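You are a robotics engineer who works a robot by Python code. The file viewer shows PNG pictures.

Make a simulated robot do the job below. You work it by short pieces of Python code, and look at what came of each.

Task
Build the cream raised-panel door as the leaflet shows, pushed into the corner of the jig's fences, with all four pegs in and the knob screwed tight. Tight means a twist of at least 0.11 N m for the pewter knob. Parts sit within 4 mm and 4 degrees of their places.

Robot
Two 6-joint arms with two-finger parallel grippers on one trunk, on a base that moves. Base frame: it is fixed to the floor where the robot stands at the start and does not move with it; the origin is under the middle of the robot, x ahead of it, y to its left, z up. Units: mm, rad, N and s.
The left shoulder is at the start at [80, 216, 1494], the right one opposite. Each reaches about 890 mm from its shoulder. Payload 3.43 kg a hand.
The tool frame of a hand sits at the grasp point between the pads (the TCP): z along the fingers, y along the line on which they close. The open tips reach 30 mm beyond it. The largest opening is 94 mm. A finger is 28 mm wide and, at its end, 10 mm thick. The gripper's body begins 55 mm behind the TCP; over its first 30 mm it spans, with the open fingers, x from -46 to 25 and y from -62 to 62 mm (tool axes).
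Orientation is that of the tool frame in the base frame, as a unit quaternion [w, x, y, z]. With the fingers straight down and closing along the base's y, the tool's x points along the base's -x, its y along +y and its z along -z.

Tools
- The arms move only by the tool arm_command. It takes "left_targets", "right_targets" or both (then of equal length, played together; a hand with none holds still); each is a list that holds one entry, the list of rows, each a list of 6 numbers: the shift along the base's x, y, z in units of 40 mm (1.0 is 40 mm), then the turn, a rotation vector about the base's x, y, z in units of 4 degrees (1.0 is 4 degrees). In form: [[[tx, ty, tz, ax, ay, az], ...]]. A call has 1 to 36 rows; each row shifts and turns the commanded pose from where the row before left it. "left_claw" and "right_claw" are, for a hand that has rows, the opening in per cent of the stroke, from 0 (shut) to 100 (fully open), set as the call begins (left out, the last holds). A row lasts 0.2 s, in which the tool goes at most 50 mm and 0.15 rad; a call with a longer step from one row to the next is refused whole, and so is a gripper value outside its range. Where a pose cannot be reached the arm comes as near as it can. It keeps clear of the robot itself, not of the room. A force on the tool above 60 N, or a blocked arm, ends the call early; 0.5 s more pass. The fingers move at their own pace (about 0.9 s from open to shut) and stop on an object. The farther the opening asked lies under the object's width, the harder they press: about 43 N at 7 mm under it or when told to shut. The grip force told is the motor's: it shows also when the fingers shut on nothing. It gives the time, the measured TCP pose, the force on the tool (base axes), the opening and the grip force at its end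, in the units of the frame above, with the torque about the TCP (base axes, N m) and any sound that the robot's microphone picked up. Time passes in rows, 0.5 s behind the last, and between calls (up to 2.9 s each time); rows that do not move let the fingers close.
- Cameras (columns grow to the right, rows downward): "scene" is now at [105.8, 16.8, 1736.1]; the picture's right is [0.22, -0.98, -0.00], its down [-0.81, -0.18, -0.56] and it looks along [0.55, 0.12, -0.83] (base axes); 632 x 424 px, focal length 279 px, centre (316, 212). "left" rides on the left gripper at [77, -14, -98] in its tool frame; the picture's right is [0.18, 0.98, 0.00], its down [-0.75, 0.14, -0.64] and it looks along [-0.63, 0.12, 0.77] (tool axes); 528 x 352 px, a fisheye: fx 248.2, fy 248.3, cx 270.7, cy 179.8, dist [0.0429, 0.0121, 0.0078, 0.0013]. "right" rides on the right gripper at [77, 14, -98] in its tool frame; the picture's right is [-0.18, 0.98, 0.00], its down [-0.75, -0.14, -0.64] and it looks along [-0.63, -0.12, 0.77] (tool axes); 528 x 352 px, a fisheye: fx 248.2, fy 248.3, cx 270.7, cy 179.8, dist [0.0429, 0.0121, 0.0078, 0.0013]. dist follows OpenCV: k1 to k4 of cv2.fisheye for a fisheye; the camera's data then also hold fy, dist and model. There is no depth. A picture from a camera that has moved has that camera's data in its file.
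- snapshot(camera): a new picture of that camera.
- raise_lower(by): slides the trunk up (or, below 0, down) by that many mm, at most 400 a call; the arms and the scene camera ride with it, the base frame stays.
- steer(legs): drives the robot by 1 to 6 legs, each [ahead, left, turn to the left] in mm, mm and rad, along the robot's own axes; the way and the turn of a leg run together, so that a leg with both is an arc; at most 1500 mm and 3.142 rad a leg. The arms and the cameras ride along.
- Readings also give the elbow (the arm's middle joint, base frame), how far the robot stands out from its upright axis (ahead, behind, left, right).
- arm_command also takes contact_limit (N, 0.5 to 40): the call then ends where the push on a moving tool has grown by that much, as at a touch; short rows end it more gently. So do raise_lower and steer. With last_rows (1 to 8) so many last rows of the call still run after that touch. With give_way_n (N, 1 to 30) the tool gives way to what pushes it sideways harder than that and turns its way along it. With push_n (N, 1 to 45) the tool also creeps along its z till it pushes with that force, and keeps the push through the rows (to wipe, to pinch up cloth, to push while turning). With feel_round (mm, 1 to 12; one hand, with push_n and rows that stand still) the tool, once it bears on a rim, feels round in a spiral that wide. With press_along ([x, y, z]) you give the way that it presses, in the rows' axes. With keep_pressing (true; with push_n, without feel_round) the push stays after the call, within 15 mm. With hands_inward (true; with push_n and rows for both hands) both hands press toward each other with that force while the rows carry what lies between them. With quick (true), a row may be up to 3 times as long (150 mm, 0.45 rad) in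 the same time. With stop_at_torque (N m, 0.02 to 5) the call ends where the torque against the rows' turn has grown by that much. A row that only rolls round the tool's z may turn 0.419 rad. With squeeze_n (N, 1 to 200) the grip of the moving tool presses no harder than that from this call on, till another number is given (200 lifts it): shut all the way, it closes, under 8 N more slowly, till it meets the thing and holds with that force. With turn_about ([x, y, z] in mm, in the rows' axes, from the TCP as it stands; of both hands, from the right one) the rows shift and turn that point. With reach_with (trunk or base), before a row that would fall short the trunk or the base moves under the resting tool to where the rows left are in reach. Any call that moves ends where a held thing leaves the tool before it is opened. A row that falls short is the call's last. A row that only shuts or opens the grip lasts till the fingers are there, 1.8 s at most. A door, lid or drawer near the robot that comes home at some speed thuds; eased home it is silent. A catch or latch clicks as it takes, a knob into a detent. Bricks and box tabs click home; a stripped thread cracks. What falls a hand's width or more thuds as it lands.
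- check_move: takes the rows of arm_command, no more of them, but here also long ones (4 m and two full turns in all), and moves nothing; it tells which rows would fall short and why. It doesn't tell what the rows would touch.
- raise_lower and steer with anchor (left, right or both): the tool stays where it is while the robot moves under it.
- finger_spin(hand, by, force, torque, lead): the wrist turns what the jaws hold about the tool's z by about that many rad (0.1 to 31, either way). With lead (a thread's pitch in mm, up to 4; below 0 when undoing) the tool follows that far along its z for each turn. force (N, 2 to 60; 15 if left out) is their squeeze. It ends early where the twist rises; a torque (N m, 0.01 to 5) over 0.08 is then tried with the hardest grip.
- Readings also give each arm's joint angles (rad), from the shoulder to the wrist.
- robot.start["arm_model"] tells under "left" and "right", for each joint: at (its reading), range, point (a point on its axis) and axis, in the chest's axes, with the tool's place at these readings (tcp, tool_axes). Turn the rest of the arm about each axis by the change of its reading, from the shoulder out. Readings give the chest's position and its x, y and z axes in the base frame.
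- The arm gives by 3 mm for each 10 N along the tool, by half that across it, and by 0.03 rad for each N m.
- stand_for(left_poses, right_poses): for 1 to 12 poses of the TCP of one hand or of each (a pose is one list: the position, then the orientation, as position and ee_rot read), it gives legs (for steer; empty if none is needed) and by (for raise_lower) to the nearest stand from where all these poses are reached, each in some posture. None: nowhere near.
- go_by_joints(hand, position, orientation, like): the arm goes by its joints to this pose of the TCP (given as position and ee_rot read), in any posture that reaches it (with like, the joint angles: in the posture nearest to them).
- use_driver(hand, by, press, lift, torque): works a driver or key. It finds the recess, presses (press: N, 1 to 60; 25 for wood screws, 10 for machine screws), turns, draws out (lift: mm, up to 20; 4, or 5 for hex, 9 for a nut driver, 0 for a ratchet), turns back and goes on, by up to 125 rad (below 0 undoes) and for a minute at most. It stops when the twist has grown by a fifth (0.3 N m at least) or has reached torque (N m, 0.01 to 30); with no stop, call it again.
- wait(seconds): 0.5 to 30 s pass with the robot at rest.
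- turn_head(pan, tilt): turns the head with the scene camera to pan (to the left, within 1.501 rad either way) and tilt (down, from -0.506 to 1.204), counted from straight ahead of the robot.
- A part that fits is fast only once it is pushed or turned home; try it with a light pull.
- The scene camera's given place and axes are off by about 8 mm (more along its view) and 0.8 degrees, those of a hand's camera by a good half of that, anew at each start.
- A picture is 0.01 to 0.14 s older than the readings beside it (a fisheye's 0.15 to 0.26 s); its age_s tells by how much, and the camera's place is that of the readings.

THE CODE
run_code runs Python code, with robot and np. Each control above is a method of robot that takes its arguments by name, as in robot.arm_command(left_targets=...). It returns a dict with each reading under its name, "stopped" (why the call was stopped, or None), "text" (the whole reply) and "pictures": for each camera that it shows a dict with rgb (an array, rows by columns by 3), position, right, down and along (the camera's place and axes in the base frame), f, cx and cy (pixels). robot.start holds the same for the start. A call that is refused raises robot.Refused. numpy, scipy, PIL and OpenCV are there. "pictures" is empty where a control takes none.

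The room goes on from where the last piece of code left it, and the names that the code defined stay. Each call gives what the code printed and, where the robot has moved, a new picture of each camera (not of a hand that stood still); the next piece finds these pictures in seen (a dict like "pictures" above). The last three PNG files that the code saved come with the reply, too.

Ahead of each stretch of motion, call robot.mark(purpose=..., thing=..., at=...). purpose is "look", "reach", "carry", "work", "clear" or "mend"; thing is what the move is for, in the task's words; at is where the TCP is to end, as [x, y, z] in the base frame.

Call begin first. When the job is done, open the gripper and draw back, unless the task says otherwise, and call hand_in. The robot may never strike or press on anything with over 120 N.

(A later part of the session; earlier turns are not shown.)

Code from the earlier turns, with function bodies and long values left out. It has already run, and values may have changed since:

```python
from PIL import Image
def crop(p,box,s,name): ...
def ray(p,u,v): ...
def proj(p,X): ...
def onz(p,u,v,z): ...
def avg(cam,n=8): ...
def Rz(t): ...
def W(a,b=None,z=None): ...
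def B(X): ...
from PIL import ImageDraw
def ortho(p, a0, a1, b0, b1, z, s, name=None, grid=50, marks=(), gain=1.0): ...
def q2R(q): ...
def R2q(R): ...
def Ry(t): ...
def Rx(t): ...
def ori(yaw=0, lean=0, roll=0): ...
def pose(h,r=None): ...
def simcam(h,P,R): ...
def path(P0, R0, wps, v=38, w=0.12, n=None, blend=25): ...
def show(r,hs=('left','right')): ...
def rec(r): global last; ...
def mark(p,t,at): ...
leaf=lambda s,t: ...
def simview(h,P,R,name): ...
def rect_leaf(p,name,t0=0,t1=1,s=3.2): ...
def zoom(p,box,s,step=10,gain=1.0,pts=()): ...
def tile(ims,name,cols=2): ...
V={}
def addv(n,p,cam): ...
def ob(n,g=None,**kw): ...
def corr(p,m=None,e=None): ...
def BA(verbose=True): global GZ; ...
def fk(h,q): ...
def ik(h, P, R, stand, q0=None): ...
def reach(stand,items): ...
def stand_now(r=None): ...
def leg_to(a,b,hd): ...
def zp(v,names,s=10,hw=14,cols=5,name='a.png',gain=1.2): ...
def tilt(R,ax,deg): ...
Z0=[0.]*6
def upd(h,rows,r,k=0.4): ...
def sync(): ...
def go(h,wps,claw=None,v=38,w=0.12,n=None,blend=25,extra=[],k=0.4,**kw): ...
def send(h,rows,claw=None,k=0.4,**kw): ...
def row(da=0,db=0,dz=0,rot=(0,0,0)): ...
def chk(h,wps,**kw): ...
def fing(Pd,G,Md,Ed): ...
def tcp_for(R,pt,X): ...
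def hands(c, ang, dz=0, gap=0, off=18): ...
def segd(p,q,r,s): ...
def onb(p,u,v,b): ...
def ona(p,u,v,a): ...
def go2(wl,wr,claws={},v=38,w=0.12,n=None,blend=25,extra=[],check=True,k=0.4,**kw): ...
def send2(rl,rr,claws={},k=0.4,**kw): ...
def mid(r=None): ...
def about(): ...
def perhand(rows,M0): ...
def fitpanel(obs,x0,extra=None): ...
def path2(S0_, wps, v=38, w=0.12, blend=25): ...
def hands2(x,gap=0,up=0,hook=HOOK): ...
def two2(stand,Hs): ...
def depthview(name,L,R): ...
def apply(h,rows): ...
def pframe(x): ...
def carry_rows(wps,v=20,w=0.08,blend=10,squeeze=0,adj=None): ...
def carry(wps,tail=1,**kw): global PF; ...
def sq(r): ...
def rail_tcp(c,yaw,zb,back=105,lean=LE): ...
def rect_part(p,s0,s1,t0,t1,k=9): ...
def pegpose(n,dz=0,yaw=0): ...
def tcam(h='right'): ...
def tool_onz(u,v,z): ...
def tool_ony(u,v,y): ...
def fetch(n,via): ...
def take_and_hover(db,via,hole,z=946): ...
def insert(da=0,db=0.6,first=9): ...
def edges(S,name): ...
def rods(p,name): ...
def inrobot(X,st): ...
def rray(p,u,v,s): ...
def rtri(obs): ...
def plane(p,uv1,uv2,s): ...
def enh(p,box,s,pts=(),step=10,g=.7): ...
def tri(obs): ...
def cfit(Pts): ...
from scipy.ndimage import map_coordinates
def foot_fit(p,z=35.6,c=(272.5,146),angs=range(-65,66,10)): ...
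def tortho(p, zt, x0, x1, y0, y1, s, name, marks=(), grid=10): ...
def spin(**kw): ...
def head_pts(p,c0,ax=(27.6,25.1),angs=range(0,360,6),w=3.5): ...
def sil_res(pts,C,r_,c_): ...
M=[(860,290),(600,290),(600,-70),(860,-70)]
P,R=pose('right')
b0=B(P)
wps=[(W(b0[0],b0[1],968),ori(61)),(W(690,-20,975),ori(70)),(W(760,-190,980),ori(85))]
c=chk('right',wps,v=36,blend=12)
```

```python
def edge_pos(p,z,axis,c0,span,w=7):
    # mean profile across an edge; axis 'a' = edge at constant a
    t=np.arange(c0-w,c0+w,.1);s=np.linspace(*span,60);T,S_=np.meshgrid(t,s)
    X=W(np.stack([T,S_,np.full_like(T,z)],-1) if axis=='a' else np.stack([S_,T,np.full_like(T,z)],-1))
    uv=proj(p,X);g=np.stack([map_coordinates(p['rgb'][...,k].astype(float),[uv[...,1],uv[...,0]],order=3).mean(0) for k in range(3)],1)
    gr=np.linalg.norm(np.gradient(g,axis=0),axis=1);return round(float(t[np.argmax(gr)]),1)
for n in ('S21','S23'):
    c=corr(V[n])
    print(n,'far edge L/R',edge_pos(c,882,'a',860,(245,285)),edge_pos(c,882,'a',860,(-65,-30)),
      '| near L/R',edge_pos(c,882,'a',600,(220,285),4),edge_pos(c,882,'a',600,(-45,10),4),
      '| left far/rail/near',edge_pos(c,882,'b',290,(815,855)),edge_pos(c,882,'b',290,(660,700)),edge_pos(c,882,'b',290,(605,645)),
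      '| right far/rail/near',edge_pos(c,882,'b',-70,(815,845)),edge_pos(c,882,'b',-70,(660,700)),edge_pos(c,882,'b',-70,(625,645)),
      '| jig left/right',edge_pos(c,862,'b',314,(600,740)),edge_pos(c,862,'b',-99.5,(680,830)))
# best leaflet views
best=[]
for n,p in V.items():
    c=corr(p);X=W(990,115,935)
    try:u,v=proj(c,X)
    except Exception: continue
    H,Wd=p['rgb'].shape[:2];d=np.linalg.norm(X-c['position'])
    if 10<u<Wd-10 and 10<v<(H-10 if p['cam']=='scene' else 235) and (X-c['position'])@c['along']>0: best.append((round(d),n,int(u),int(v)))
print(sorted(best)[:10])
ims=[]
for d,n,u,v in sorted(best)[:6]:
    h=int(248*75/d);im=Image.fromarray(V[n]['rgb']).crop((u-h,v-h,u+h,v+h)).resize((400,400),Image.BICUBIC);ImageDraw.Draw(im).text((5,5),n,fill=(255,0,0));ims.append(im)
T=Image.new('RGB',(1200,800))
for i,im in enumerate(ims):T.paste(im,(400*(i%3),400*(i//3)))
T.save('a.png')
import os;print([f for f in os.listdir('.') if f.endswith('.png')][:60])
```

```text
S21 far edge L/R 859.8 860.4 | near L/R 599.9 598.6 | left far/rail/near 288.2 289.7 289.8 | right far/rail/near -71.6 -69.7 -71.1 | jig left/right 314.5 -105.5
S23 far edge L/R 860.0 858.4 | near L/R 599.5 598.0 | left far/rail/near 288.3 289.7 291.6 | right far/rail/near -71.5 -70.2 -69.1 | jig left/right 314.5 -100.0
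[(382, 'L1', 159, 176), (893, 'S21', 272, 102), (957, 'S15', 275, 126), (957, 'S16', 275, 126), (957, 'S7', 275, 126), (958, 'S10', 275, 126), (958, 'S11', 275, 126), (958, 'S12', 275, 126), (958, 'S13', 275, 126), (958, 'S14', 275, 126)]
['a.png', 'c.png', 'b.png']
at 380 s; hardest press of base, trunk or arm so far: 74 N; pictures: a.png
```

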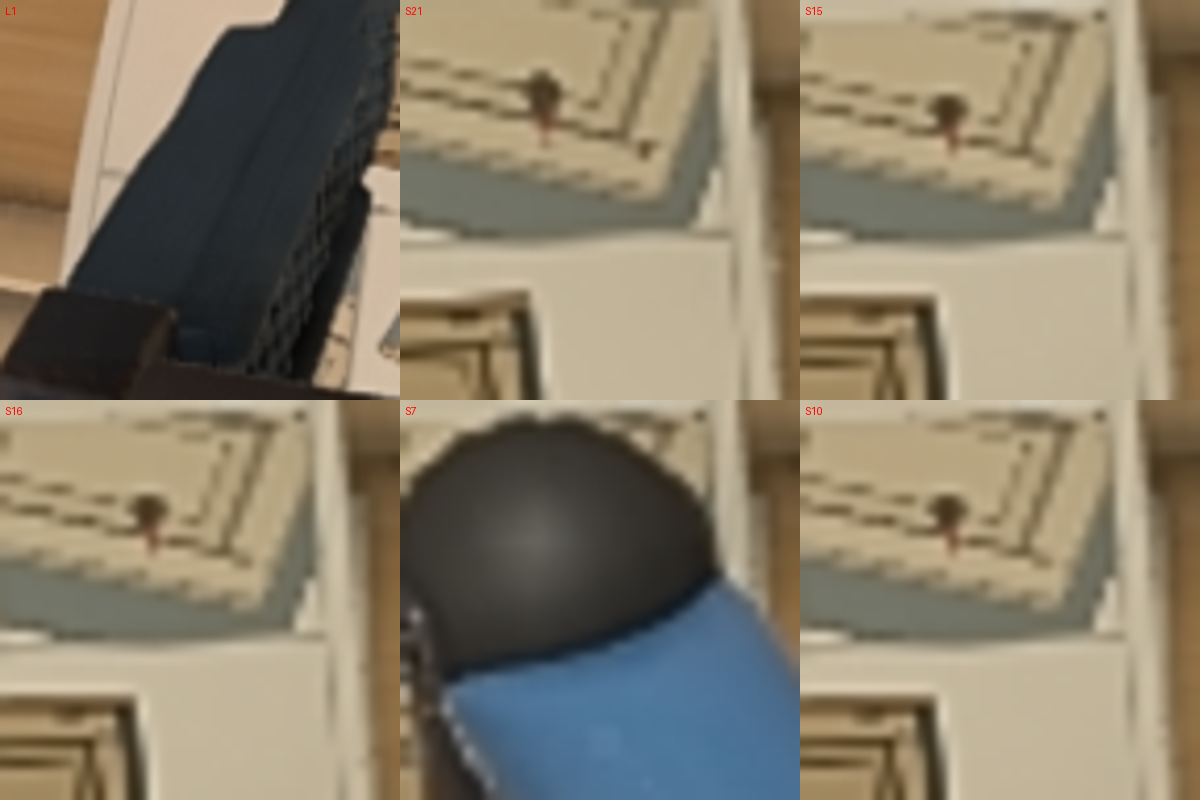

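```python
c=corr(V['F0'])
print('right edge: hinge stile',edge_pos(c,882,'b',-70,(815,845),5),'rail far',edge_pos(c,882,'b',-70,(780,805),5),'rail mid',edge_pos(c,882,'b',-70,(725,750),5),'knob stile',edge_pos(c,882,'b',-70,(605,645),5))
print('jig right edge far/near',edge_pos(c,862,'b',-99.5,(770,820),5),edge_pos(c,862,'b',-99.5,(535,620),5),'jig near edge',edge_pos(c,862,'a',526,(-90,0),5))
print('door near edge',edge_pos(c,882,'a',600,(-62,15),5),'far edge',edge_pos(c,882,'a',860,(-60,-28),5))
ortho(c,510,900,-130,40,882,3.2,'a.png',grid=10,marks=M)
Image.fromarray(V['S23']['rgb']).crop((120,60,380,310)).resize((1040,1000),Image.BICUBIC).save('b.png')
```

```text
right edge: hinge stile -71.7 rail far -70.7 rail mid -70.6 knob stile -69.4
jig right edge far/near -100.3 -100.6 jig near edge 526.8
door near edge 598.7 far edge 860.5
at 380 s; hardest press of base, trunk or arm so far: 74 N; pictures: a.png, b.png
```

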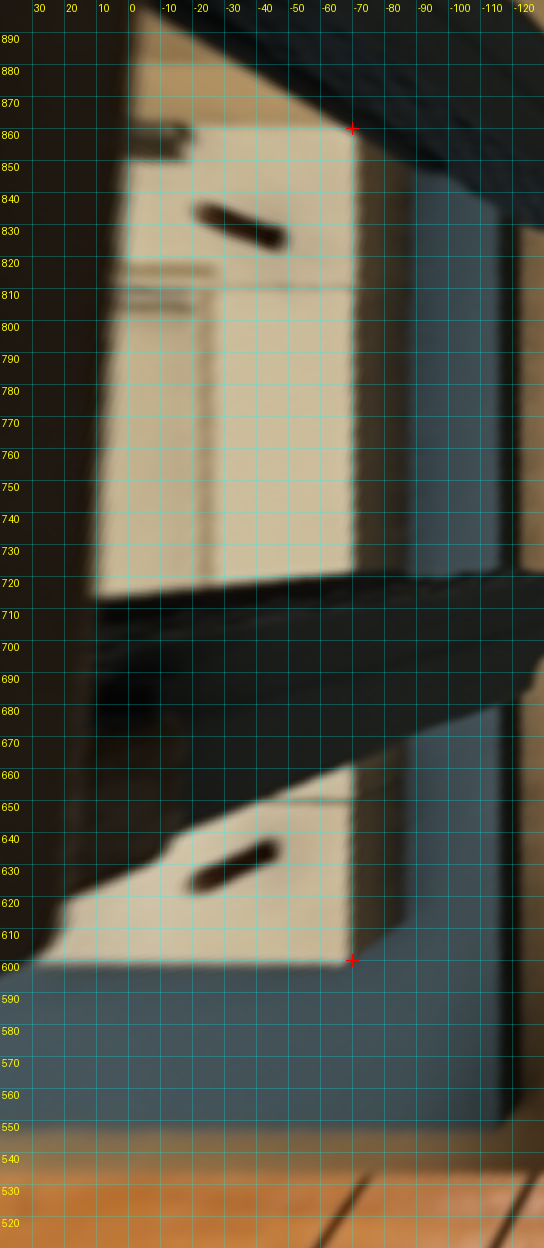

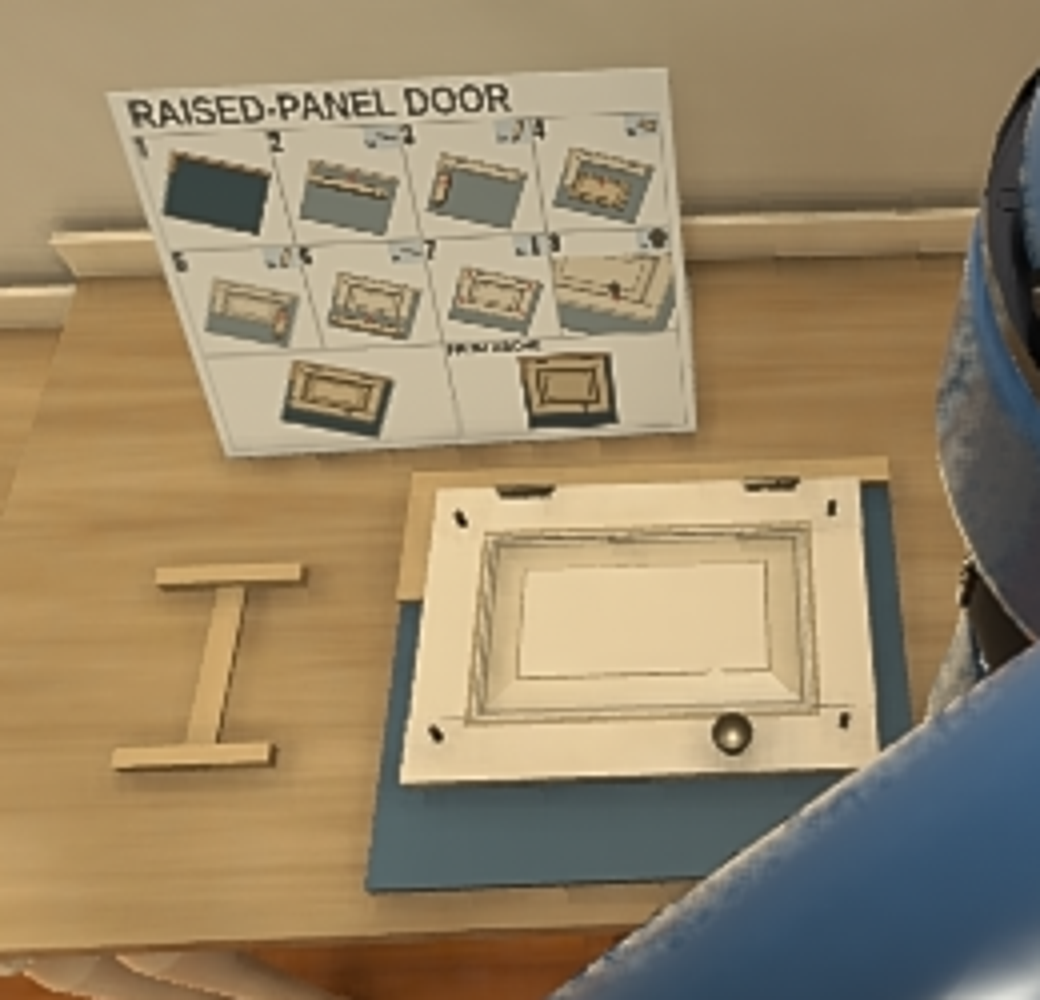

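Request:
hand_in()

```text
Handed in.
```

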